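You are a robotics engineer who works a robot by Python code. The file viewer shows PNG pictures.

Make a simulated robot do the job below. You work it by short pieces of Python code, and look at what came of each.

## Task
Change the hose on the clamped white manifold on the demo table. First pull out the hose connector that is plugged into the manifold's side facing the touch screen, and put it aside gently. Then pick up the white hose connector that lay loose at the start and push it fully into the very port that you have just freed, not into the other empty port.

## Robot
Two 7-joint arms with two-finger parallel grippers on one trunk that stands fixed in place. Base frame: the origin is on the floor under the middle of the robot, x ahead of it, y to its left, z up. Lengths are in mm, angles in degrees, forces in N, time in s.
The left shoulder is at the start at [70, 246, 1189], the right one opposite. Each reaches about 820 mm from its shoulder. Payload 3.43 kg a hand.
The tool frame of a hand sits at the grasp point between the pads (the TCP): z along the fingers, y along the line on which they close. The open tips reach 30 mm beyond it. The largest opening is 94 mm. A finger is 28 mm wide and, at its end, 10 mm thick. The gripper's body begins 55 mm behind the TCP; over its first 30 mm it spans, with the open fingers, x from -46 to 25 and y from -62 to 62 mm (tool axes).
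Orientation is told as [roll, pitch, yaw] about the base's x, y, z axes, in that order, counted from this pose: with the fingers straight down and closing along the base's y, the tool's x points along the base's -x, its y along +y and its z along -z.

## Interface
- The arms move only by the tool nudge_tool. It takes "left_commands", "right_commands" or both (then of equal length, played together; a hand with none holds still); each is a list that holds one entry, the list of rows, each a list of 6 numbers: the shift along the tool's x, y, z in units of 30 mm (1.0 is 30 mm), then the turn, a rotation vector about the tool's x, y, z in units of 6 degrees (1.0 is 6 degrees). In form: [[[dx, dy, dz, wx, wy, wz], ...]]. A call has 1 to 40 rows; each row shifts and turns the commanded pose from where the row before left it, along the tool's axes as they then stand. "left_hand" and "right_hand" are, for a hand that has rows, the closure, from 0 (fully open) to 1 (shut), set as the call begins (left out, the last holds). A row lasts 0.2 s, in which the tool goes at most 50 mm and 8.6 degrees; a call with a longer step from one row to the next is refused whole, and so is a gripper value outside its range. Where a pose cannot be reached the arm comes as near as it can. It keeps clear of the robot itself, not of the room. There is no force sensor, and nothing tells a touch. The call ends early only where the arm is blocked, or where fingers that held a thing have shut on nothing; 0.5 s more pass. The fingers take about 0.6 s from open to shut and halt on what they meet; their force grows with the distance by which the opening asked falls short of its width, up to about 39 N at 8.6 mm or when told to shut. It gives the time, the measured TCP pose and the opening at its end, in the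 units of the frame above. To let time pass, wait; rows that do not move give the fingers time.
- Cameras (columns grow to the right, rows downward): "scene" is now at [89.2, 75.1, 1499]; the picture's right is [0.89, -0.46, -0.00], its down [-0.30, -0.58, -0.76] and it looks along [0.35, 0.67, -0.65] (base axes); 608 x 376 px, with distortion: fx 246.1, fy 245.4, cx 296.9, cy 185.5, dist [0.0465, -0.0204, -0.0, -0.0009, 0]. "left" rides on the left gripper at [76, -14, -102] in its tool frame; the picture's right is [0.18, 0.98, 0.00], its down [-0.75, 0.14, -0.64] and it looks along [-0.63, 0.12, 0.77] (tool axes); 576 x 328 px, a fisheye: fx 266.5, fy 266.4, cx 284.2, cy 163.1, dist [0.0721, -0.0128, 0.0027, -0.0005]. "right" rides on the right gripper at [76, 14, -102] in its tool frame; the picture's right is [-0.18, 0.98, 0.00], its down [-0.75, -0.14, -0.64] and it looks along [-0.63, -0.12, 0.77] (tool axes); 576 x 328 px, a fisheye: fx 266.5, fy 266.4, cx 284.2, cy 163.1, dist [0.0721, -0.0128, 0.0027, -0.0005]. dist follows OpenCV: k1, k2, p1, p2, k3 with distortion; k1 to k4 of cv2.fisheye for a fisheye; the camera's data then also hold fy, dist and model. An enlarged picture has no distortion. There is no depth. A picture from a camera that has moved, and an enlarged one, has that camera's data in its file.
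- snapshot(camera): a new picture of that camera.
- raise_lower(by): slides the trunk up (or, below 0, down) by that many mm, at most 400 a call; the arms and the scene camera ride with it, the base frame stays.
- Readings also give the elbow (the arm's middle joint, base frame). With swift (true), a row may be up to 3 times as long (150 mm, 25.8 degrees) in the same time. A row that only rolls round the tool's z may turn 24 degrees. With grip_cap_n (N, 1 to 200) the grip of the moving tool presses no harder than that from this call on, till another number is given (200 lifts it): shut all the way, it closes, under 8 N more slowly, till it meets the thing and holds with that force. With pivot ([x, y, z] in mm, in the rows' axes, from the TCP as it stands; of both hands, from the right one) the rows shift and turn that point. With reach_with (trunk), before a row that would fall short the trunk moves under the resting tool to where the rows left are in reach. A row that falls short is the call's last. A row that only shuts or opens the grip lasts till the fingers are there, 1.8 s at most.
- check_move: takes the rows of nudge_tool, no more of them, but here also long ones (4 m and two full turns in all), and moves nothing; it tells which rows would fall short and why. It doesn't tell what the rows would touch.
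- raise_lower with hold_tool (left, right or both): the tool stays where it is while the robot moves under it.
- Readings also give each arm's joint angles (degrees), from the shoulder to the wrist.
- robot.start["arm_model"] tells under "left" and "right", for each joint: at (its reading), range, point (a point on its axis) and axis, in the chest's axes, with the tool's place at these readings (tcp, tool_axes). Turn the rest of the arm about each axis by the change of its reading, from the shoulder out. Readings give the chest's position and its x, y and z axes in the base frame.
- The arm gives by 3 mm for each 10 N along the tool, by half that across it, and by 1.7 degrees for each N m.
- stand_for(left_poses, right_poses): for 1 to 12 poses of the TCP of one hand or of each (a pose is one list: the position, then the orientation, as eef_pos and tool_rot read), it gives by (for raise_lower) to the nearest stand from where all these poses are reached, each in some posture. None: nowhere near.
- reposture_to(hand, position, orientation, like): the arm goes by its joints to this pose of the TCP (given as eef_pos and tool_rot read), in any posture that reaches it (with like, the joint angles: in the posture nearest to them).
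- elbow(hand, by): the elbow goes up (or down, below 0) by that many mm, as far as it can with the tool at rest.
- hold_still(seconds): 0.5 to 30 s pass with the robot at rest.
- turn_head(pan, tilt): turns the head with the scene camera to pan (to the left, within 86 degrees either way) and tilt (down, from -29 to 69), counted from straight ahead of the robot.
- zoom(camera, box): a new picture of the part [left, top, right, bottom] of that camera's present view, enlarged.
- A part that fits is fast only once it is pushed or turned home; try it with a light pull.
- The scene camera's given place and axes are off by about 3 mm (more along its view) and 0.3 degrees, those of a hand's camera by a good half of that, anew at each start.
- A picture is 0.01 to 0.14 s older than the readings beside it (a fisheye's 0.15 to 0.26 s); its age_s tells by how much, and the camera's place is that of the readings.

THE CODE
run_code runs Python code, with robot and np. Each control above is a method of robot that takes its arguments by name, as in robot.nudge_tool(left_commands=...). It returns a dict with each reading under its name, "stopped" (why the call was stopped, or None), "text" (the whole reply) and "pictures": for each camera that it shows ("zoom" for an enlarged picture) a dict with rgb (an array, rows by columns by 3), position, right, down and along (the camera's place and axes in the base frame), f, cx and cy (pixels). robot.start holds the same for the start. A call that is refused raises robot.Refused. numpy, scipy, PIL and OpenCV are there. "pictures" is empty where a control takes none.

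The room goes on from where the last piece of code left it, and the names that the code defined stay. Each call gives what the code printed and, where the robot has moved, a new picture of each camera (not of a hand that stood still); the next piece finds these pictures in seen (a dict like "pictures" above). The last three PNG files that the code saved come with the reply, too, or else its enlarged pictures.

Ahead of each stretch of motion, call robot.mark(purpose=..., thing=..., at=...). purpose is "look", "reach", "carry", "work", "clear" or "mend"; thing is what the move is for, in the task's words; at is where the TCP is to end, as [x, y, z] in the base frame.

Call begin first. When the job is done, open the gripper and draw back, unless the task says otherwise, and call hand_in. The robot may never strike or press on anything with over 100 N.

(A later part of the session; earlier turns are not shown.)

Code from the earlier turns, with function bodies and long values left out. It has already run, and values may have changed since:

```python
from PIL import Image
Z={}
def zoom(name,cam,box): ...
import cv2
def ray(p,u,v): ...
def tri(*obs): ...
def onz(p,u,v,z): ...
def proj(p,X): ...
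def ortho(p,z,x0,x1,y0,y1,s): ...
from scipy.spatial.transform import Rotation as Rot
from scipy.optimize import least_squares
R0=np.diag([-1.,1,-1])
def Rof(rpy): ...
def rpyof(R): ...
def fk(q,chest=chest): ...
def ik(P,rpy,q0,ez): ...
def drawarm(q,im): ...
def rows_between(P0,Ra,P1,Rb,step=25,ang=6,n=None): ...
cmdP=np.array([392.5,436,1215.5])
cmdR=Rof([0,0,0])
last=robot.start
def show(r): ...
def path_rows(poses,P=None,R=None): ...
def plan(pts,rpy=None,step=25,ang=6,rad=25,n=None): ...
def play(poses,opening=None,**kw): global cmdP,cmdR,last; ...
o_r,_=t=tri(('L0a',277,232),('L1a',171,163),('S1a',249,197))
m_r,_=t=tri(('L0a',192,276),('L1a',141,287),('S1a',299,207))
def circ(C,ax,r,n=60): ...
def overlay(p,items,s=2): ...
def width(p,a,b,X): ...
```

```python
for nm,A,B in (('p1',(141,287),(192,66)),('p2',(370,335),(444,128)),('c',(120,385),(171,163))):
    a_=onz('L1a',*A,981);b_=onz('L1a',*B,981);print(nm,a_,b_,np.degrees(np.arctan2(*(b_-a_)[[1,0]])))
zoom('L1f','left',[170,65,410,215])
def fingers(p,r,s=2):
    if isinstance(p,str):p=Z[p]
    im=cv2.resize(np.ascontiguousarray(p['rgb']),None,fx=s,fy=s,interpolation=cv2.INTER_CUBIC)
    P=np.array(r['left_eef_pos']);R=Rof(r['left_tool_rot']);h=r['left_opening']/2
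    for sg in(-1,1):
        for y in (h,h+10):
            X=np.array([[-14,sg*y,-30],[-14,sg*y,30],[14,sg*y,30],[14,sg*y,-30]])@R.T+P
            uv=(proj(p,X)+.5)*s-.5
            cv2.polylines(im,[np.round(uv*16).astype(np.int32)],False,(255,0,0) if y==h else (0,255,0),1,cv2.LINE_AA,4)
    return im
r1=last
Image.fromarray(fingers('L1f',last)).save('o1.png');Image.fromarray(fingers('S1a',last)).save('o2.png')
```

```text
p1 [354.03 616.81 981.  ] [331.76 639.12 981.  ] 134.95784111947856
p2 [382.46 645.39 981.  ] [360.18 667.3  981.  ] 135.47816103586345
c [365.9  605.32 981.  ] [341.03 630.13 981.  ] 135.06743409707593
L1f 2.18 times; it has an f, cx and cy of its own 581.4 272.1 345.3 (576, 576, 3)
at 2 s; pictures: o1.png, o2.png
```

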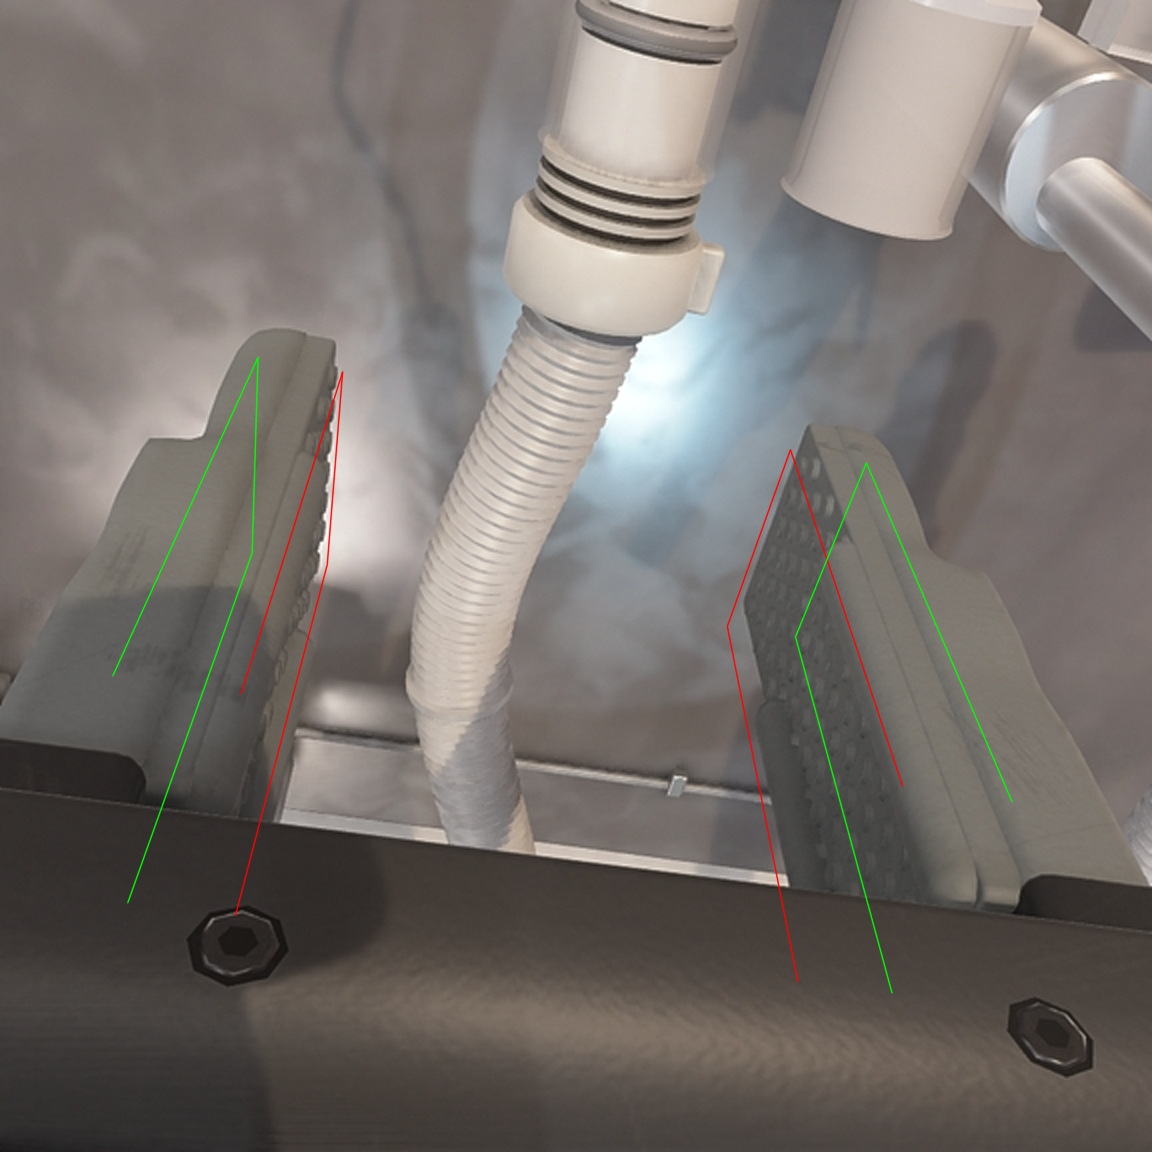

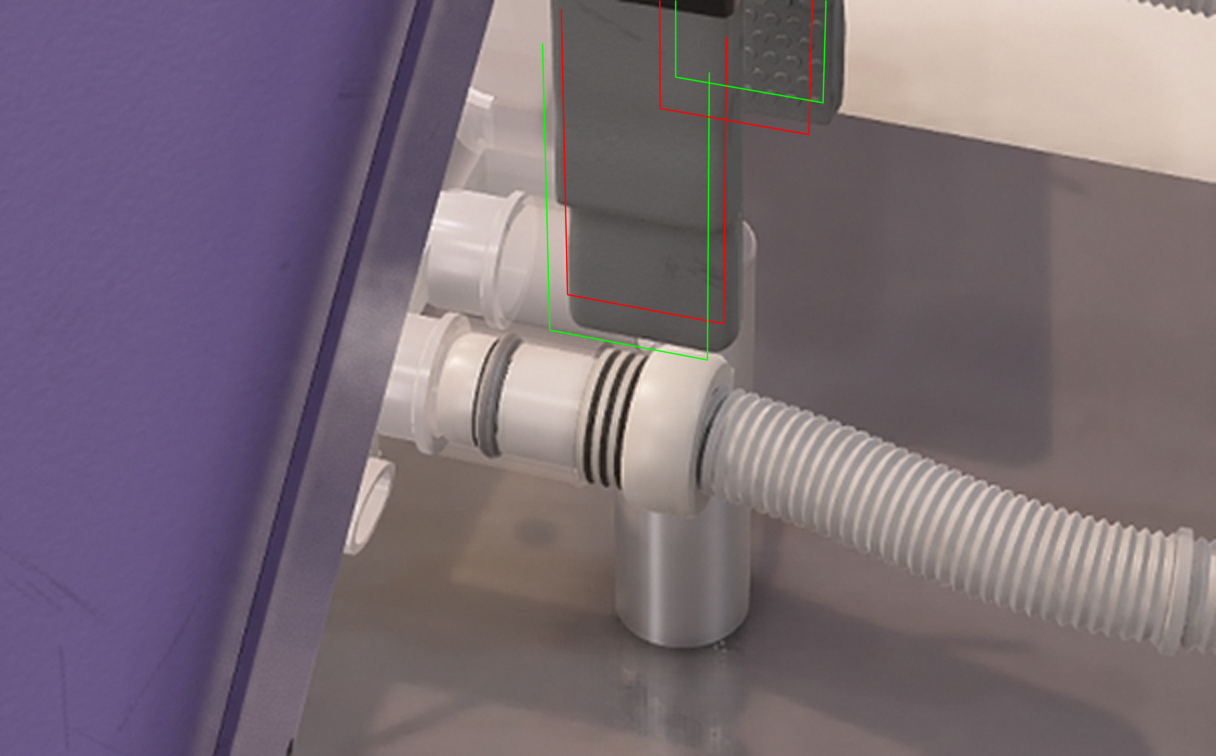

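```python
def corr(p,c):
    B=np.stack([p['right'],p['down'],p['along']],1);q=dict(p)
    q['position']=p['position']+B@c[:3];B2=B@Rot.from_rotvec(np.radians(c[3:])).as_matrix()
    q['right'],q['down'],q['along']=B2.T;return q
OBS={'oring':[('L0a',277,232),('L1a',171,163),('S1a',249,197)],
'mouth':[('L0a',192,276),('L1a',141,287),('S1a',299,207)],
'collar':[('L0a',130,320),('L1a',120,385),('S1a',339,215)],
'cback':[('L0a',98,335),('S1a',359,218),('R0b',524,462)],
'p2m':[('L0a',231,408),('L1a',370,335)],'p2f':[('L0a',352,341),('L1a',444,128),('S1a',254,130)],'p1f':[('L0a',325,201),('L1a',192,66),('S1a',220,192)],
'lo':[('L0b',394,238),('L1b',328,212)],'lr':[('L0b',317,269),('L1b',237,312)],'lc':[('L0b',202,315),('L1b',122,442)],
'post':[('L0b',94,186),('L1',423,85.5)],
's1':[('S0',479,271),('L0c',86,198),('R0a',192,489)],'s2':[('S0',502,277),('L0c',60,220),('R0a',168,511)],
'ring':[('L0c',354,270),('R0a',398,466),('S1a',589,295),('L1f',229,342)],
'fit':[('S0b',449,249),('L0c',303,400)],'clip':[('S0b',436,320),('L1f',338.5,393)]}
P1=np.array(r1['left_eef_pos']);R1=Rof(r1['left_tool_rot'])
KN=[('L1f',168,170,P1+R1@[14,-29,30]),('L1f',404,212,P1+R1@[14,29,30]),('L1f',372,301,P1+R1@[-14,29,30]),('S1a',327,170,P1+R1@[0,-38,30]),('S1a',417,63,P1+R1@[-14,29,30])]
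def bundle():
    names=list(OBS);X0=np.array([tri(*OBS[n])[0] for n in names])
    def f(x):
        C={'L':x[:6],'S':x[6:12],'R':x[12:18]};X=x[18:].reshape(-1,3);cache={}
        def cam(n):
            if n not in cache:cache[n]=corr(Z[n],C[n[0]])
            return cache[n]
        res=[x[:3]/2,x[3:6]/.2,x[6:9]/3.5,x[9:12]/.3,x[12:15]/2,x[15:18]/.2]
        for Xi,n in zip(X,names):
            for c,u,v in OBS[n]:
                o,d=ray(cam(c),u,v);res.append(np.cross(d,Xi-o)/(.2+np.linalg.norm(Xi-o)*.0012))
        for c,u,v,Xi in KN:
            o,d=ray(cam(c),u,v);res.append(np.cross(d,Xi-o)/.8)
        return np.concatenate(res)
    s=least_squares(f,np.r_[np.zeros(18),X0.ravel()]);x=s.x
    print('rms',np.sqrt(np.mean(s.fun**2)),'max',np.abs(s.fun).max())
    return {'L':x[:6],'S':x[6:12],'R':x[12:18]},dict(zip(names,x[18:].reshape(-1,3)))
CAL,PT=bundle();print(CAL)
for k,v in PT.items():print(k,v)
def C(n):return corr(Z[n],CAL[n[0]])
for z in (855,860,865):print(onz(C('S1a'),341,303,z))
```

```text
rms 0.3869580129482532 max 1.3894942854725914
{'L': array([-1.28,  2.14,  1.85, -0.27,  0.03,  0.23]), 'S': array([-2.96,  0.94, -0.26,  0.03, -0.11, -0.04]), 'R': array([-0.15,  1.01,  1.69, -0.1 , -0.17,  0.05])}
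oring [342.48 627.58 986.62]
mouth [355.76 614.26 984.59]
collar [367.33 603.19 985.49]
cback [372.86 598.12 983.78]
p2m [383.24 642.24 985.86]
p2f [361.8  663.84 985.19]
p1f [334.01 636.34 984.88]
lo [ 409.54  769.97 1018.9 ]
lr [ 422.83  756.41 1018.13]
lc [ 443.31  733.58 1018.66]
post [ 412.18  675.5  1015.76]
s1 [410.93 317.3  986.36]
s2 [429.55 297.48 987.52]
ring [428.43 527.75 981.99]
fit [645.13 554.33 874.28]
clip [590.55 503.02 865.75]
[411.12 683.05 855.  ]
[408.59 678.33 860.  ]
[406.07 673.61 865.  ]
at 2 s; pictures: none, as the robot has not moved
```

```python
th=np.radians(135.1);a=np.array([np.cos(th),np.sin(th),0]);b=np.array([np.sin(th),-np.cos(th),0]);up=np.array([0,0,1.])
M=np.array([355.8,614.3,985.]);T=np.stack([a,b,up],1)
def W(x,y,z):return M+T@np.array([x,y,z],float)
def L(X):return T.T@(np.array(X)-M)
G=W(-19.5,1,19)
robot.mark(purpose='reach',thing='plugged hose connector',at=G.tolist())
r=play(plan([G],[0,0,-44.9],step=20))
def look(tag,lbox=None,sbox=None):
    if lbox is not None:zoom('L'+tag,'left',lbox)
    if sbox is not None:zoom('S'+tag,'scene',sbox)
look('2a',[205,0,385,170],[260,160,330,204])
```

```text
{'stopped': None, 'time': 4.2, 'left_eef_pos': [370.2, 602.4, 1003.4], 'left_tool_rot': [0.2, 0.0, -44.9], 'left_opening': 55.9, 'left_joint angles': [145.9, 20.5, -48.0, 95.8, 32.5, -56.1, -91.9], 'left_elbow': [234.3, 366.7, 1396.6], 'chest position': [-0.7, -0.6, 1188.5]}
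cmd [ 370.32  601.24 1004.  ] [  0.    0.  -44.9]
L2a 2.77 times; it has an f, cx and cy of its own 739.0 250.7 540.9 (576, 576, 3)
S2a 8.55 times; it has an f, cx and cy of its own 2104.2 319.8 218.7 (378, 608, 3)
at 4 s; pictures: scene, left, 020_zoom.png, 021_zoom.png
```

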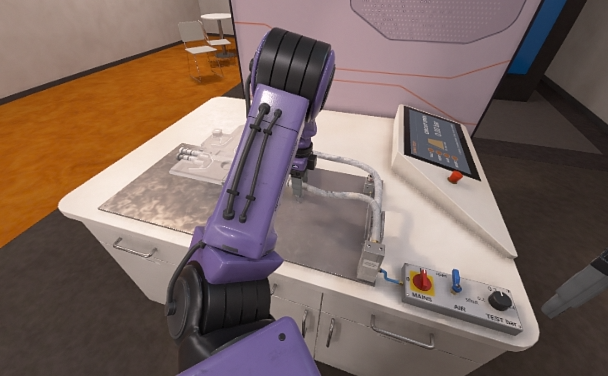

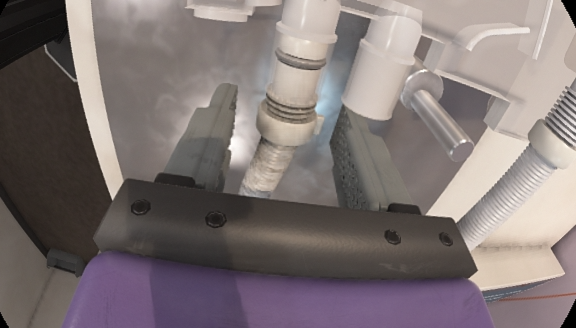

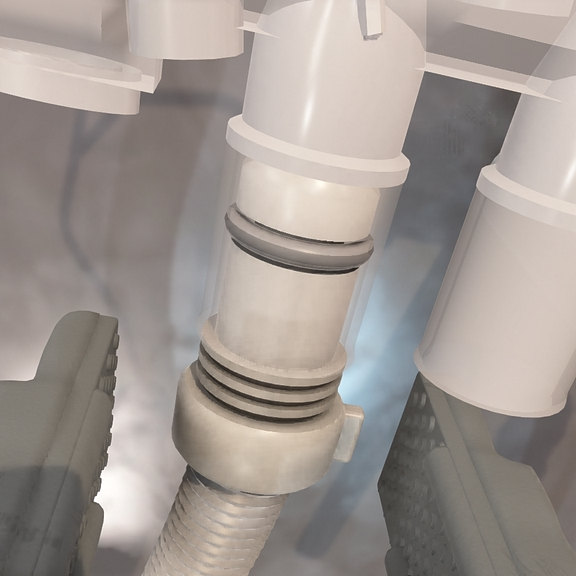

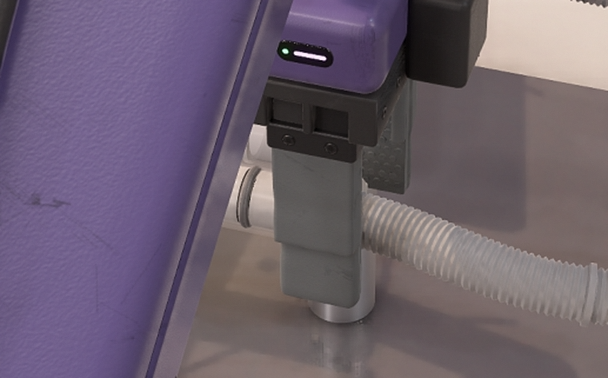

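```python
Z['L2']=seen['left'];r2=last
OBS['oring'].append(('L2a',300,234));OBS['mouth'].append(('L2a',273,345));OBS['collar'].append(('L2a',258,424));OBS['p1f'].append(('L2a',318,147));OBS['post'].append(('L2',461,152))
CAL,PT=bundle();print(CAL)
def tool(X,r=None):
    r=r or last;return Rof(r['left_tool_rot']).T@(X-np.array(r['left_eef_pos']))
for k,v in PT.items():print(k,v,L(v),tool(v))
oldprof=[(31,14.5),(19,12),(0,13.5),(-11,16),(-21,16)]
Image.fromarray(overlay(C('L2a'),[(M,a,oldprof,(255,0,0))])).save('o1.png')
```

```text
rms 0.5478824132363201 max 2.499972964609943
{'L': array([-0.77,  1.39,  2.39, -0.5 ,  0.03,  0.05]), 'S': array([-3.19,  0.87, -0.16,  0.03, -0.06, -0.16]), 'R': array([-0.14,  1.63,  1.94, -0.15, -0.16,  0.03])}
oring [342.9  627.19 986.69] [18.24  0.02  1.69] [36.84 -1.78 16.71]
mouth [356.18 613.58 985.74] [-0.78 -0.25  0.74] [17.82 -2.04 17.65]
collar [367.68 602.7  986.38] [-16.6    0.17   1.38] [ 2.   -1.62 17.01]
cback [373.4  597.77 983.98] [-24.13   0.72  -1.02] [-5.53 -1.09 19.42]
p2m [383.72 642.24 985.21] [-0.05 39.5   0.21] [18.55 37.7  18.32]
p2f [362.17 663.71 984.75] [30.37 39.5  -0.25] [48.97 37.7  18.78]
p1f [334.37 635.8  985.01] [30.35  0.1   0.01] [48.95 -1.7  18.39]
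lo [ 409.58  770.04 1017.95] [ 71.84 148.28  32.95] [ 90.44 146.59 -14.03]
lr [ 422.9   756.54 1017.24] [ 52.87 148.12  32.24] [ 71.47 146.43 -13.32]
lc [ 443.45  733.8  1017.86] [ 22.27 146.52  32.86] [ 40.87 144.83 -13.95]
post [ 411.73  674.25 1016.64] [ 2.7  81.94 31.64] [ 21.3   80.25 -12.96]
s1 [412.13 317.6  986.02] [-249.33 -170.4     1.02] [-230.73 -172.2    16.78]
s2 [430.81 297.8  987.18] [-276.55 -171.24    2.18] [-257.95 -173.03   15.62]
ring [429.15 527.91 981.91] [-112.94   -9.42   -3.09] [-94.34 -11.23  21.45]
fit [647.01 555.29 873.72] [-247.93  163.76 -111.28] [-229.33  161.57  130.25]
clip [591.44 503.11 866.19] [-245.4    87.57 -118.81] [-226.8    85.36  137.51]
at 4 s; pictures: o1.png
```

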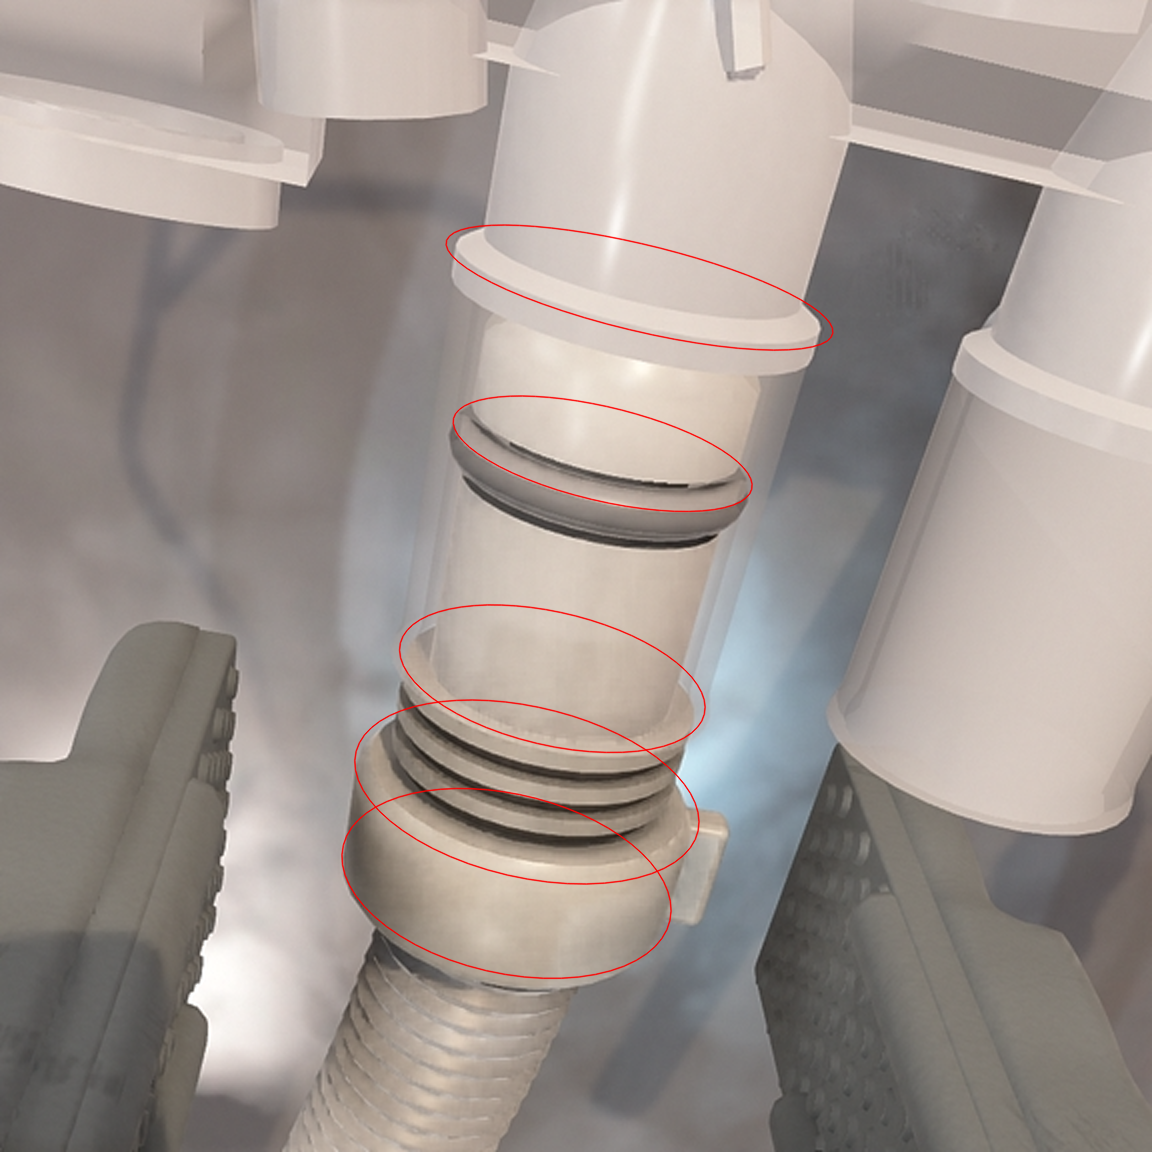

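```python
r=play([(cmdP,cmdR)],opening=0,grip_cap_n=39)
look('3a',[205,0,385,170])
```

```text
{'stopped': None, 'time': 5.1, 'left_eef_pos': [370.3, 602.5, 1003.0], 'left_tool_rot': [0.1, -0.1, -44.9], 'left_opening': 29.4, 'left_joint angles': [145.9, 20.6, -48.0, 95.7, 32.5, -56.2, -91.9], 'left_elbow': [233.7, 370.4, 1398.4], 'chest position': [-0.6, -0.6, 1188.5]}
cmd [ 370.32  601.24 1004.  ] [  0.    0.  -44.9]
L3a 2.77 times; it has an f, cx and cy of its own 739.0 250.7 540.9 (576, 576, 3)
at 5 s; pictures: scene, left, 024_zoom.png
```

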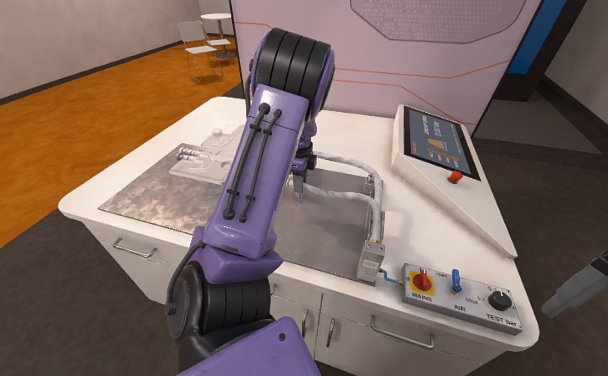

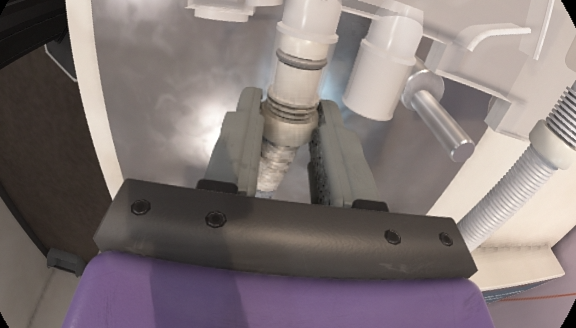

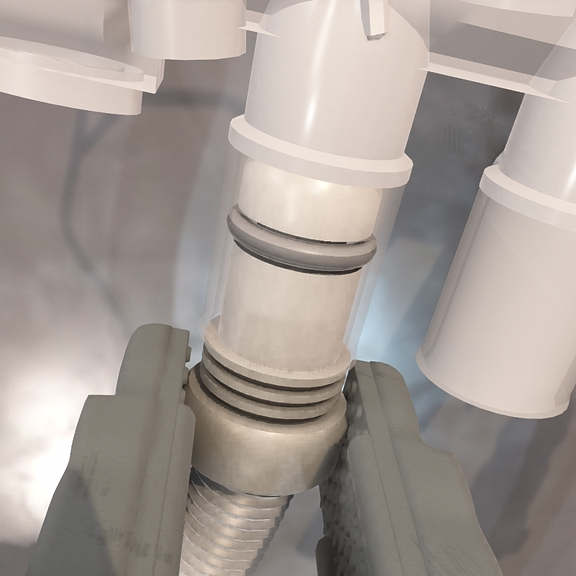

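```python
r3=last
G=W(-64,0.3,19)
robot.mark(purpose='work',thing='plugged hose connector',at=G.tolist())
r=play(plan([G],step=5))
look('4a',[205,0,385,170],[260,150,400,238])
```

```text
{'stopped': None, 'time': 7.6, 'left_eef_pos': [396.3, 573.7, 1004.1], 'left_tool_rot': [0.1, 0.1, -44.7], 'left_opening': 29.4, 'left_joint angles': [144.0, 16.9, -43.9, 96.3, 33.1, -56.0, -87.1], 'left_elbow': [244.6, 348.6, 1397.9], 'chest position': [-0.7, 1.6, 1188.6]}
cmd [ 401.35  569.34 1004.  ] [  0.    0.  -44.9]
L4a 2.77 times; it has an f, cx and cy of its own 739.0 250.7 540.9 (576, 576, 3)
S4a 4.29 times; it has an f, cx and cy of its own 1055.1 163.3 152.5 (378, 608, 3)
at 8 s; pictures: scene, left, 027_zoom.png, 028_zoom.png
```

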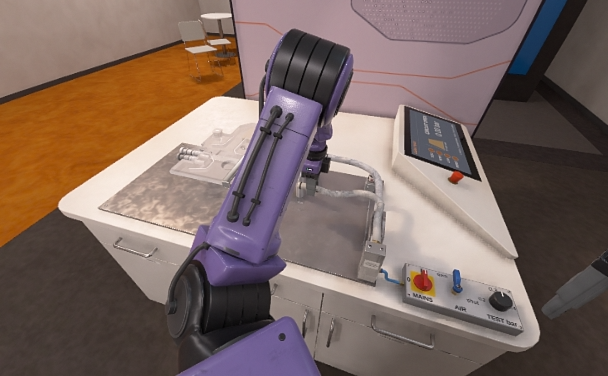

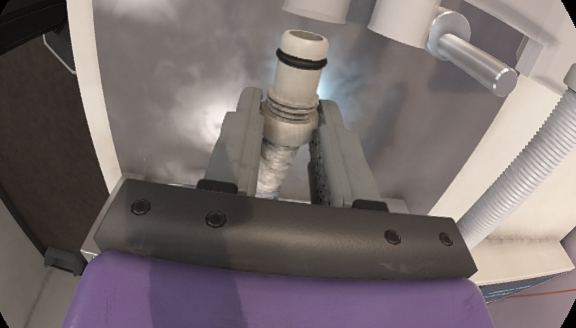

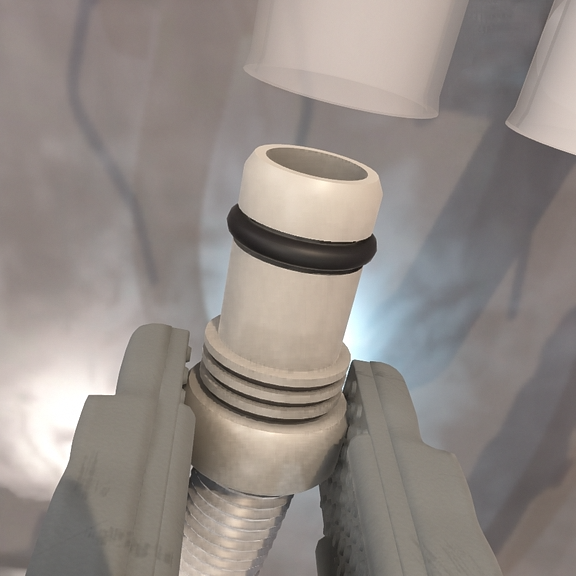

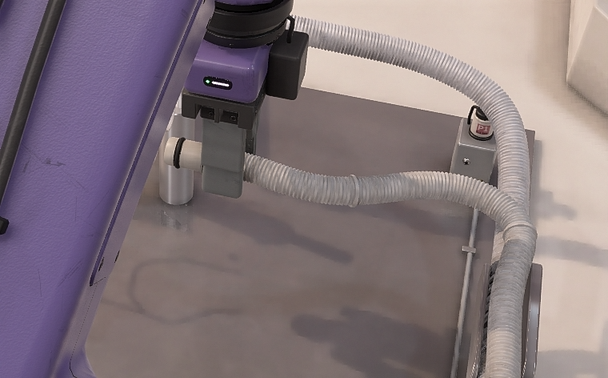

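```python
print(last['text'])
s=robot.snapshot(camera='left');print(s['text'],s.keys())
def camtool(p):
    B=np.stack([p['right'],p['down'],p['along']],1);p0=robot.start['pictures']['left'];B0=np.stack([p0['right'],p0['down'],p0['along']],1)
    Rt=B@B0.T@R0;U,_,Vt=np.linalg.svd(Rt);Rt=U@Vt
    return p['position']-Rt@(R0.T@(p0['position']-np.array(robot.start['left_eef_pos']))),rpyof(Rt)
for p in (Z['L1a'],Z['L2a'],Z['L3a'],Z['L4a'],seen['left'],s['pictures']['left']):print(p['position'],camtool(p))
zoom('S4b','scene',[290,150,420,290]);zoom('R4a','right',[440,0,576,140])
```

```text
time: 7.6
left_eef_pos: [396.3, 573.7, 1004.1]
left_tool_rot: [0.1, 0.1, -44.7]
left_opening: 29.4
left_joint angles: [144.0, 16.9, -43.9, 96.3, 33.1, -56.0, -87.1]
left_elbow: [244.6, 348.6, 1397.9]
right_eef_pos: [356.9, 9.5, 1279.2]
right_tool_rot: [0.0, 0.0, 0.0]
right_opening: 93.6
right_joint angles: [125.9, 17.7, 98.9, 93.0, 77.1, 133.9, -146.3]
right_elbow: [299.4, -305.4, 1358.5]
left joints allow a turn about the tool's z of: [130.0, -270.0]
trunk travel left (down, up): [-769.0, 71.0]
chest position: [-0.7, 1.6, 1188.6]
chest axes: [[1.0, 0.0004, 0.0015], [-0.0004, 1.0, -0.0016], [-0.0015, 0.0016, 1.0]]
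head pan, tilt: [62.5, 40.8]
taken dict_keys(['stopped', 'text', 'taken', 'pictures'])
[ 301.9  635.3 1175.3] (array([ 367.87,  591.85, 1074.41]), array([  0.36,  -0.09, -44.34]))
[ 304.6  644.  1106.5] (array([ 370.06,  599.91, 1005.55]), array([  0.31,  -0.05, -44.88]))
[ 304.7  644.3 1106. ] (array([ 370.11,  600.06, 1005.09]), array([  0.23,  -0.1 , -44.88]))
[ 330.7  616.  1104.1] (array([ 395.83,  572.18, 1002.82]), array([  0.19,   0.17, -44.75]))
[ 330.7  616.  1104.1] (array([ 395.83,  572.18, 1002.82]), array([  0.19,   0.17, -44.75]))
[ 330.7  616.  1104.1] (array([ 395.83,  572.18, 1002.82]), array([  0.19,   0.17, -44.75]))
S4b 2.71 times; it has an f, cx and cy of its own 665.8 148.3 96.1 (378, 608, 3)
R4a 1.06 times; it has an f, cx and cy of its own 281.2 -27.1 602.8 (576, 576, 3)
at 8 s; pictures: 031_zoom.png, 032_zoom.png
```

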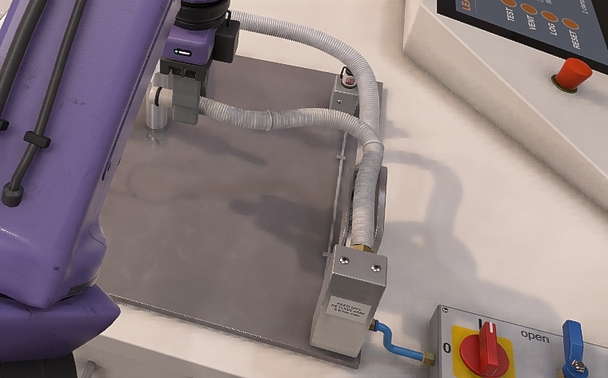

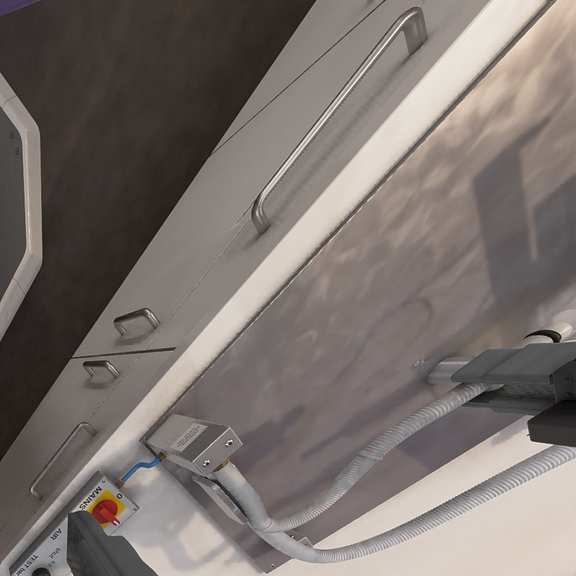

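```python
G=W(-64,-105,-78)
robot.mark(purpose='carry',thing='pulled-out hose connector',at=W(-64,-105,-91).tolist())
r=play(plan([W(-68,-85,-15),G],[0,0,-66],step=18,rad=50))
look('5a',[205,0,385,170],[255,200,365,275])
print(L(last['left_eef_pos']))
```

```text
{'stopped': None, 'time': 10.2, 'left_eef_pos': [327.4, 496.0, 905.4], 'left_tool_rot': [0.3, -0.4, -65.1], 'left_opening': 29.4, 'left_joint angles': [146.5, 22.1, -38.0, 119.1, 21.6, -25.8, -115.5], 'left_elbow': [232.4, 370.6, 1392.9], 'chest position': [-0.2, 1.0, 1190.5]}
cmd [327.02 494.75 907.  ] [  0.   0. -66.]
L5a 2.77 times; it has an f, cx and cy of its own 739.0 250.7 540.9 (576, 576, 3)
S5a 5.05 times; it has an f, cx and cy of its own 1244.0 238.0 -73.5 (378, 608, 3)
[ -63.39 -103.84  -79.6 ]
at 10 s; pictures: scene, left, 034_zoom.png, 035_zoom.png
```

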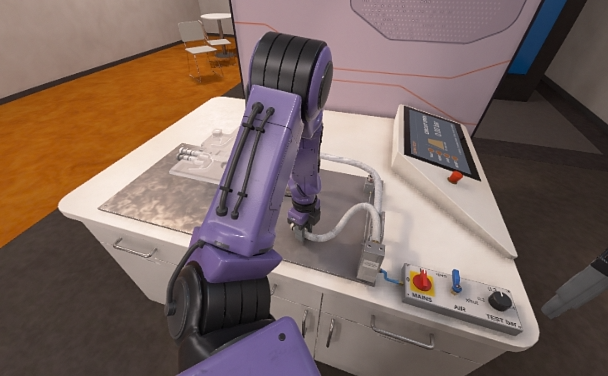

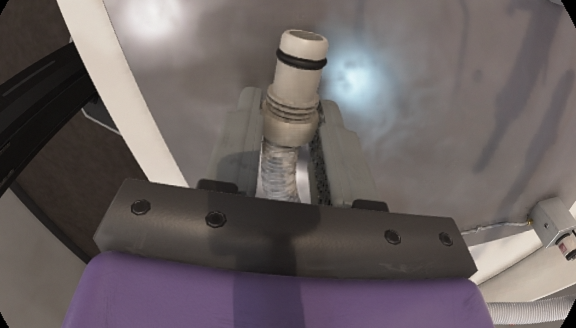

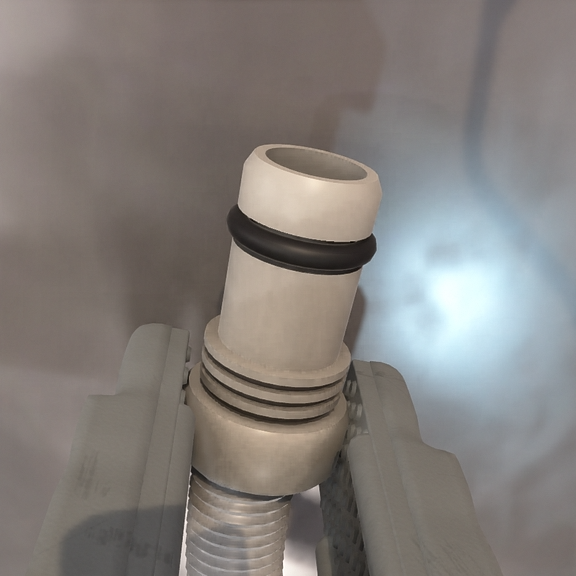

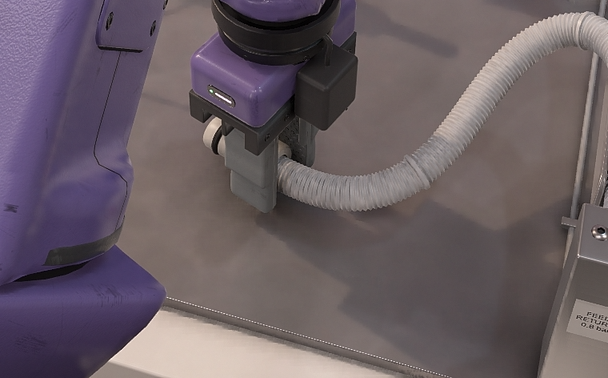

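```python
Z['L5']=seen['left'];r5=last
zoom('L5b','left',[290,0,560,230])
def orthoL(p,z,a0,a1,b0,b1,s):
    aa=np.arange(a1,a0,-1/s);bb=np.arange(b0,b1,1/s);BB,AA=np.meshgrid(bb,aa)
    P=M+np.stack([AA.ravel(),BB.ravel(),np.full(AA.size,z-M[2])],1)@T.T
    uv=proj(p,P).reshape(*AA.shape,2).astype(np.float32)
    return cv2.remap(np.ascontiguousarray(p['rgb']),uv[...,0],uv[...,1],cv2.INTER_LINEAR)
def hp(im):
    g=cv2.cvtColor(im,cv2.COLOR_RGB2GRAY).astype(np.float32);return np.clip((cv2.GaussianBlur(g,(0,0),1.5)-cv2.GaussianBlur(g,(0,0),8))*12+128,0,255).astype(np.uint8)
ims=[hp(orthoL(C(n),860,-100,40,-100,50,3)) for n in ('L5b','L4a','L2a','L0c','S4a','L1f')]
Image.fromarray(np.vstack([np.hstack(ims[:3]),np.hstack(ims[3:])])).save('o1.png')
print(camtool(Z['L5a']))
```

```text
L5b 1.23 times; it has an f, cx and cy of its own 328.6 -7.4 399.6 (576, 576, 3)
(array([326.45, 494.98, 907.73]), array([  0.4 ,  -0.24, -65.21]))
at 10 s; pictures: o1.png
```

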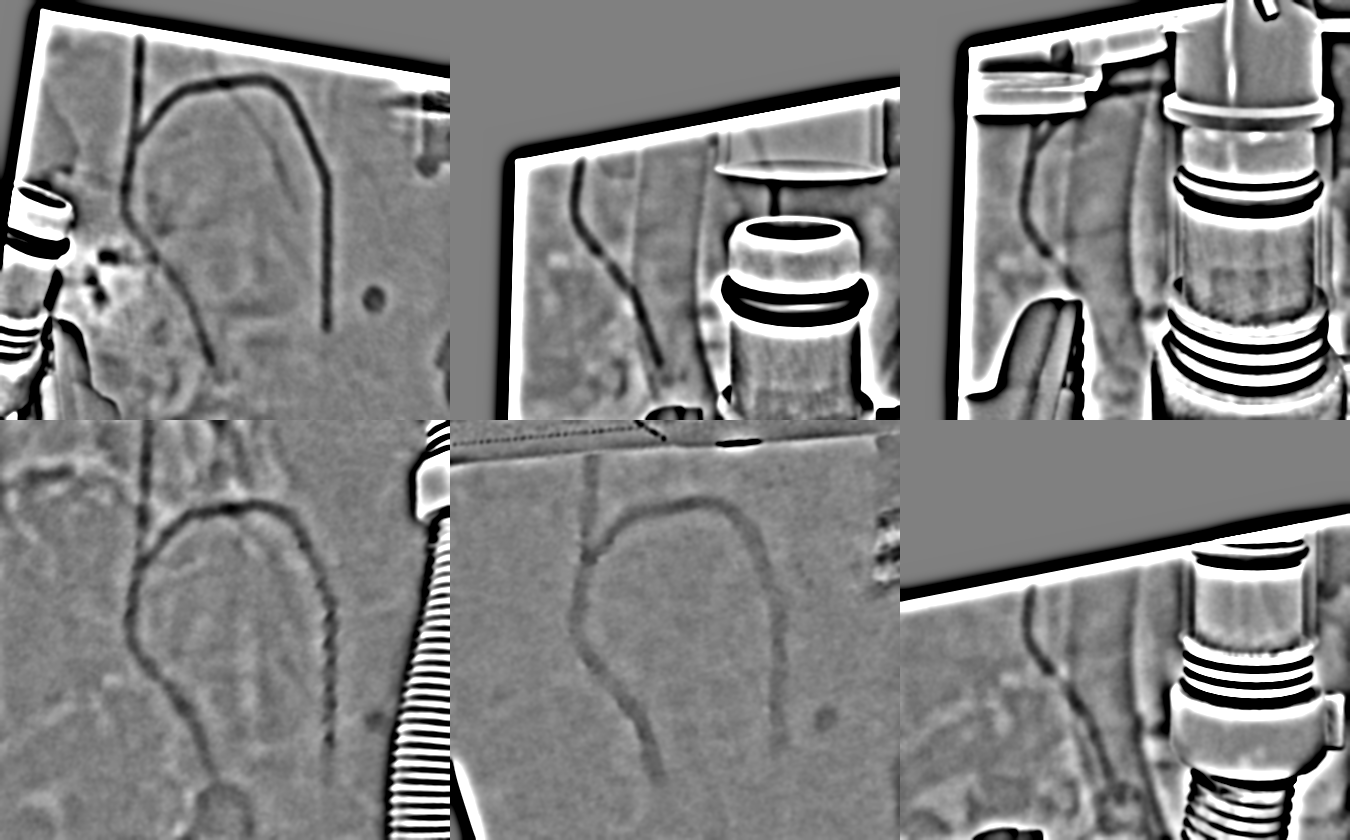

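```python
G=W(-64,-105,-91)
robot.mark(purpose='carry',thing='pulled-out hose connector',at=G.tolist())
r=play(plan([G],step=4))
robot.mark(purpose='clear',thing='pulled-out hose connector',at=G.tolist())
r=play([(cmdP,cmdR)],opening=48)
look('6a',[205,0,385,170],[255,200,365,275])
```

```text
{'stopped': None, 'time': 11.7, 'left_eef_pos': [327.1, 497.6, 895.5], 'left_tool_rot': [0.4, -0.3, -65.1], 'left_opening': 29.4, 'left_joint angles': [144.9, 23.7, -37.2, 118.4, 21.1, -24.1, -116.1], 'left_elbow': [237.6, 379.3, 1387.5], 'chest position': [-0.3, 0.8, 1190.5]}
cmd [327.02 494.75 894.  ] [  0.   0. -66.]
{'stopped': None, 'time': 12.6, 'left_eef_pos': [327.7, 496.2, 894.2], 'left_tool_rot': [0.1, -0.1, -65.8], 'left_opening': 48.2, 'left_joint angles': [144.5, 23.4, -37.0, 118.4, 20.8, -24.1, -116.1], 'left_elbow': [239.4, 378.8, 1385.4], 'chest position': [-0.5, 0.5, 1190.5]}
cmd [327.02 494.75 894.  ] [  0.   0. -66.]
L6a 2.77 times; it has an f, cx and cy of its own 739.0 250.7 540.9 (576, 576, 3)
S6a 5.05 times; it has an f, cx and cy of its own 1244.0 238.0 -73.5 (378, 608, 3)
at 13 s; pictures: scene, left, 040_zoom.png, 041_zoom.png
```

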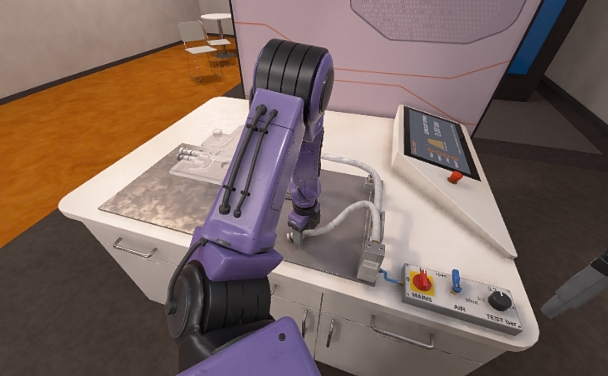

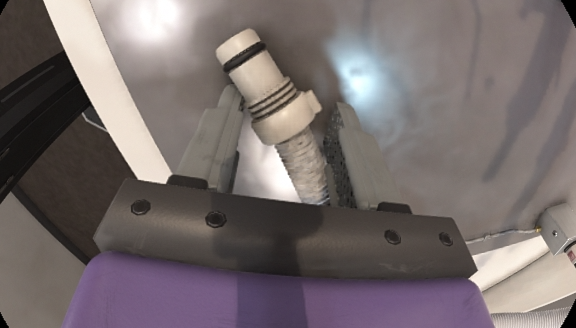

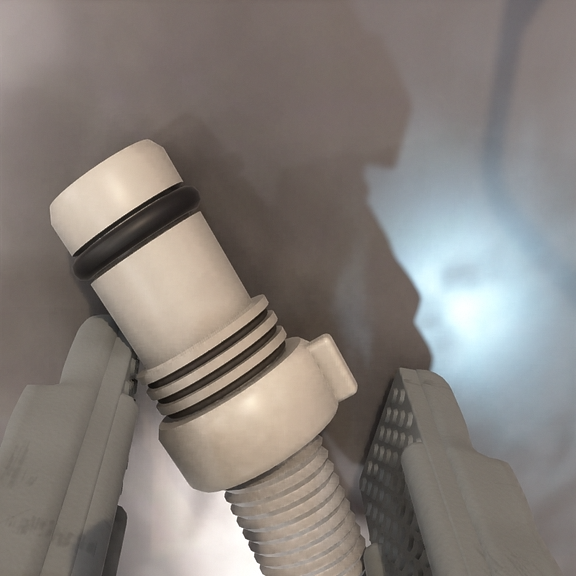

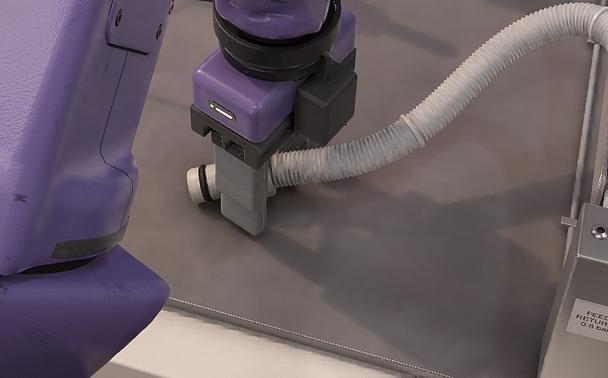

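```python
G=W(-68,-105,-25)
robot.mark(purpose='clear',thing='pulled-out hose connector',at=G.tolist())
ps=[(W(-64,-105,z),cmdR) for z in (-89.5,-86,-78)]+[(W(-65,-105,-62),cmdR),(W(-67,-105,-40),cmdR),(G,cmdR)]
r=play(ps,opening=72)
look('7a',None,[255,200,365,275])
```

```text
{'stopped': None, 'time': 14.6, 'left_eef_pos': [329.6, 492.8, 957.4], 'left_tool_rot': [0.1, -0.1, -65.6], 'left_opening': 72.0, 'left_joint angles': [153.0, 14.5, -41.1, 121.3, 24.1, -34.7, -112.7], 'left_elbow': [216.7, 337.2, 1422.9], 'chest position': [-0.1, 0.9, 1190.2]}
cmd [329.85 491.93 960.  ] [  0.   0. -66.]
S7a 5.05 times; it has an f, cx and cy of its own 1244.0 238.0 -73.5 (378, 608, 3)
at 15 s; pictures: scene, left, 044_zoom.png
```

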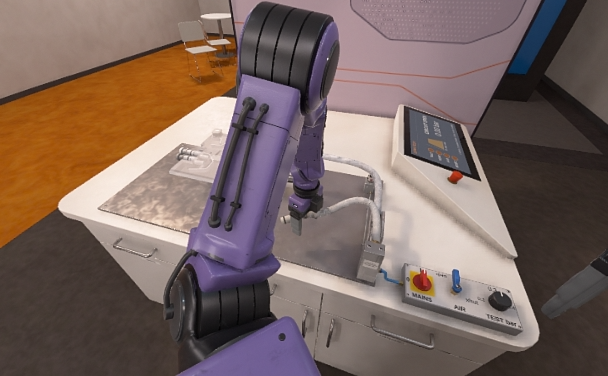

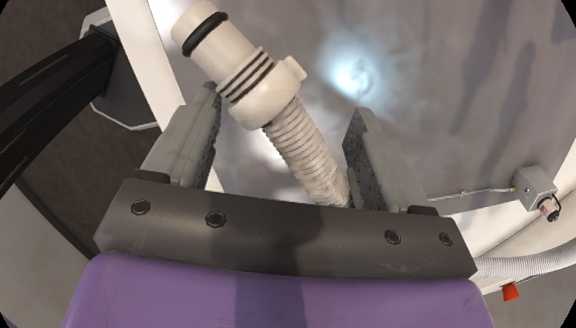

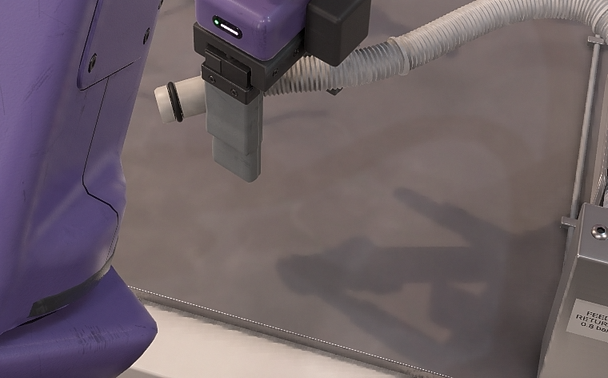

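```python
Z['L7']=seen['left'];r7=last
zoom('L7a','left',[150,0,400,220]);zoom('R7a','right',[490,20,570,100]);zoom('S7b','scene',[270,185,390,260])
X,e=tri((C('L7'),202,33),(C('S7a'),175,102));print('oring now',L(X),tool(X),e)
X,e=tri((C('L6a'),136,235),(C('S6a'),205,183));print('oring before',L(X),e)
```

```text
L7a 1.93 times; it has an f, cx and cy of its own 513.7 312.2 418.0 (576, 576, 3)
R7a 2.43 times; it has an f, cx and cy of its own 646.3 -607.9 677.4 (576, 576, 3)
S7b 5.04 times; it has an f, cx and cy of its own 1241.2 138.2 2.4 (378, 608, 3)
oring now [ -10.21 -127.74  -31.68] [ 45.13 -41.84   3.93] [0.83, 0.83]
oring before [ -24.66 -118.3  -112.43] [0.01, 0.01]
at 15 s; pictures: 046_zoom.png, 047_zoom.png, 048_zoom.png
```

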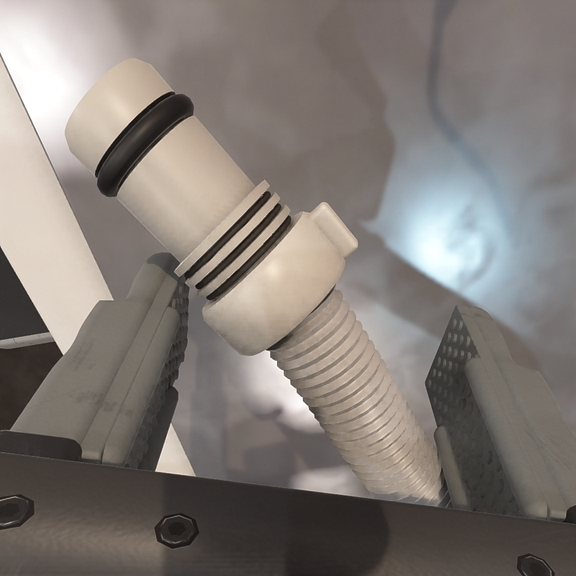

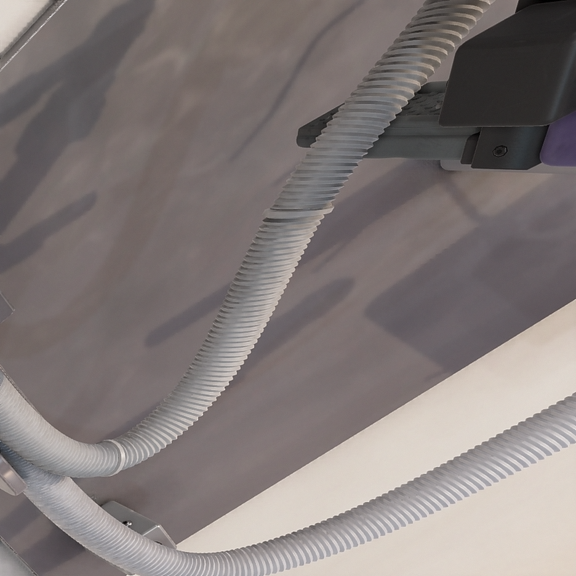

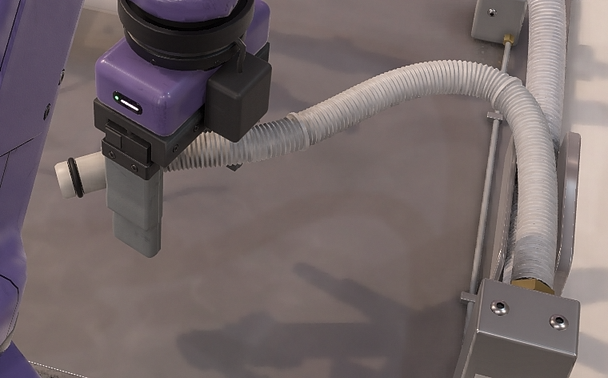

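```python
from scipy.interpolate import splprep,splev
def dense(pts,n=300):
    pts=np.array(pts,float);tck,u=splprep(pts.T,s=0,k=min(3,len(pts)-1));return np.array(splev(np.linspace(0,1,n),tck)).T
print('ring1',*[ (L(X),e) for X,e in [tri((C('S7b'),299,132),(C('R7a'),299,213))]])
print('ring2',*[ (L(X),e) for X,e in [tri((C('S7b'),505,93),(C('R7a'),119,457))]])
cs=dense([(165,150),(215,151),(260,144),(299,132),(350,110),(400,87),(450,76),(480,80),(505,93),(527,125),(537,180),(535,240),(533,282)])
cr=dense([(462,0),(420,50),(375,105),(335,160),(299,213),(265,275),(235,340),(200,400),(160,438),(119,457),(70,456),(30,435),(0,400)],25)
ps_,pr_=C('S7b'),C('R7a')
for uv in cr:
    res=[tri((pr_,*uv),(ps_,*q)) for q in cs];k=np.argmin([e[0] for X,e in res]);print(uv,cs[k],L(res[k][0]),tool(res[k][0]),res[k][1][0],proj(C('L7a'),res[k][0])[0])
for nm,A,B,d in (('oring',(101,191),(190,99),24),('collar',(222,335),(332,250),32),('hose',(272,352),(335,293),21),('hose2',(330,440),(385,385),21)):
    p=C('L7a');o,d1=ray(p,*A);o,d2=ray(p,*B);dist=d/2/np.sin(np.arccos(d1@d2)/2);dm=(d1+d2)/np.linalg.norm(d1+d2);X=o+dm*dist;print(nm,L(X),tool(X))
zoom('L7c','left',[195,65,265,135]);zoom('L7d','left',[300,140,380,220]);zoom('R7b','right',[530,30,576,80])
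```

```text
ring1 (array([-127.69,  -60.48,  -22.89]), [0.6, 0.6])
ring2 (array([-239.69,   -4.45,   -9.23]), [1.09, 1.09])
[462.   0.] [534.67 245.02] [-232.77 -306.1   208.63] [-226.53 -129.6  -236.06] 0.02 [-798.17 2370.55]
[442.82  23.1 ] [177.93 151.16] [-61.7  -89.53 -31.94] [10.46 12.1   4.34] 0.03 [369.89 342.79]
[423.39  46.01] [198.3  151.71] [-75.26 -94.6  -22.64] [-4.02 12.17 -4.94] 0.01 [358.72 411.37]
[404.01  68.98] [214.96 151.  ] [-85.15 -94.91 -18.5 ] [-13.39  15.38  -9.05] 0.03 [363.25 450.95]
[385.    92.24] [229.71 149.53] [-93.21 -92.41 -17.15] [-20.05  20.57 -10.38] 0.01 [376.5  474.81]
[366.66 116.01] [244.36 147.28] [-100.94  -88.75  -16.44] [-25.99  26.73 -11.07] 0.03 [392.96 494.3 ]
[348.99 140.29] [536.39 217.32] [-236.04 -272.61  184.12] [-217.71  -97.15 -211.51] 0.0 [-417.68 1922.96]
[331.61 164.8 ] [274.98 140.  ] [-116.67  -79.27  -15.1 ] [-37.36  41.17 -12.36] 0.1 [430.72 529.57]
[314.43 189.45] [289.1  135.52] [-123.49  -71.78  -16.77] [-41.08  50.58 -10.67] 0.11 [455.86 536.15]
[298.01 214.59] [537.15 195.12] [-238.06 -246.41  166.94] [-210.31  -71.96 -194.3 ] 0.01 [-212.83 1697.1 ]
[282.82 240.52] [537.14 185.85] [-238.74 -235.27  160.1 ] [-206.99  -61.31 -187.45] 0.09 [-140.56 1621.06]
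[268.86 267.13] [337.14 116.07] [-147.13  -46.58  -17.98] [-54.29  82.5   -9.38] 0.1 [534.19 568.38]
[255.97 294.24] [355.52 107.32] [-156.36  -37.86  -16.25] [-59.84  93.93 -11.08] 0.11 [560.47 585.89]
[243.55 321.57] [373.81  98.42] [-165.57  -28.04  -15.1 ] [-64.99 106.37 -12.2 ] 0.09 [588.33 600.77]
[230.74 348.82] [529.18 130.89] [-238.98 -166.09  119.82] [-182.69    3.41 -147.1 ] 0.03 [ 199.37 1277.37]
[216.56 375.4 ] [416.94  81.32] [-188.15  -14.28   -7.08] [-81.26 127.24 -20.16] 0.01 [628.   651.52]
[199.78 400.29] [440.61  76.6 ] [-201.04  -11.36   -1.96] [-92.29 134.53 -25.25] 0.06 [635.51 681.46]
[179.44 422.44] [473.81  78.36] [-219.04  -24.57   14.11] [-113.83  128.57  -41.29] 0.01 [606.99 751.71]
[155.58 440.94] [482.78  80.9 ] [-225.48   -6.52   -1.48] [-113.45  147.7   -25.66] 1.06 [635.04 708.22]
[128.53 454.25] [481.01  80.31] [-226.69   30.31  -35.74] [-101.5   182.52    8.63] 0.49 [686.33 617.37]
[ 98.87 459.53] [512.07  99.9 ] [-244.85   -1.67  -17.72] [-129.83  159.06   -9.38] 0.08 [618.81 684.28]
[ 68.87 455.68] [527.25 125.63] [-255.    -21.89  -16.5 ] [-146.47  143.73  -10.59] 0.06 [568.12 699.99]
[ 41.44 443.23] [535.05 156.21] [-261.11  -44.79  -16.9 ] [-160.28  124.46  -10.2 ] 0.08 [514.43 708.  ]
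[ 18.09 423.98] [537.17 189.56] [-263.9   -70.59  -16.27] [-172.01  101.32  -10.85] 0.09 [458.06 715.73]
[  0. 400.] [244.36 147.28] [  185.52  1487.8  -1747.63] [ 802.27 1397.22 1721.08] 0.01 [1024.63 -302.  ]
oring [ -10.19 -127.05  -31.76] [ 45.39 -41.2    4.01]
collar [ -45.41 -109.53  -33.72] [ 18.64 -12.37   6.06]
hose [ -54.92 -104.99  -34.86] [11.36 -4.76  7.23]
hose2 [-82.34 -95.24 -30.6 ] [-10.86  14.06   3.04]
L7c 7.50 times; it has an f, cx and cy of its own 1998.5 718.2 787.3 (576, 576, 3)
L7d 6.82 times; it has an f, cx and cy of its own 1816.5 -108.4 165.8 (576, 576, 3)
R7b 1.26 times; it has an f, cx and cy of its own 334.8 -142.3 717.9 (576, 576, 3)
at 15 s; pictures: 049_zoom.png, 050_zoom.png, 051_zoom.png
```

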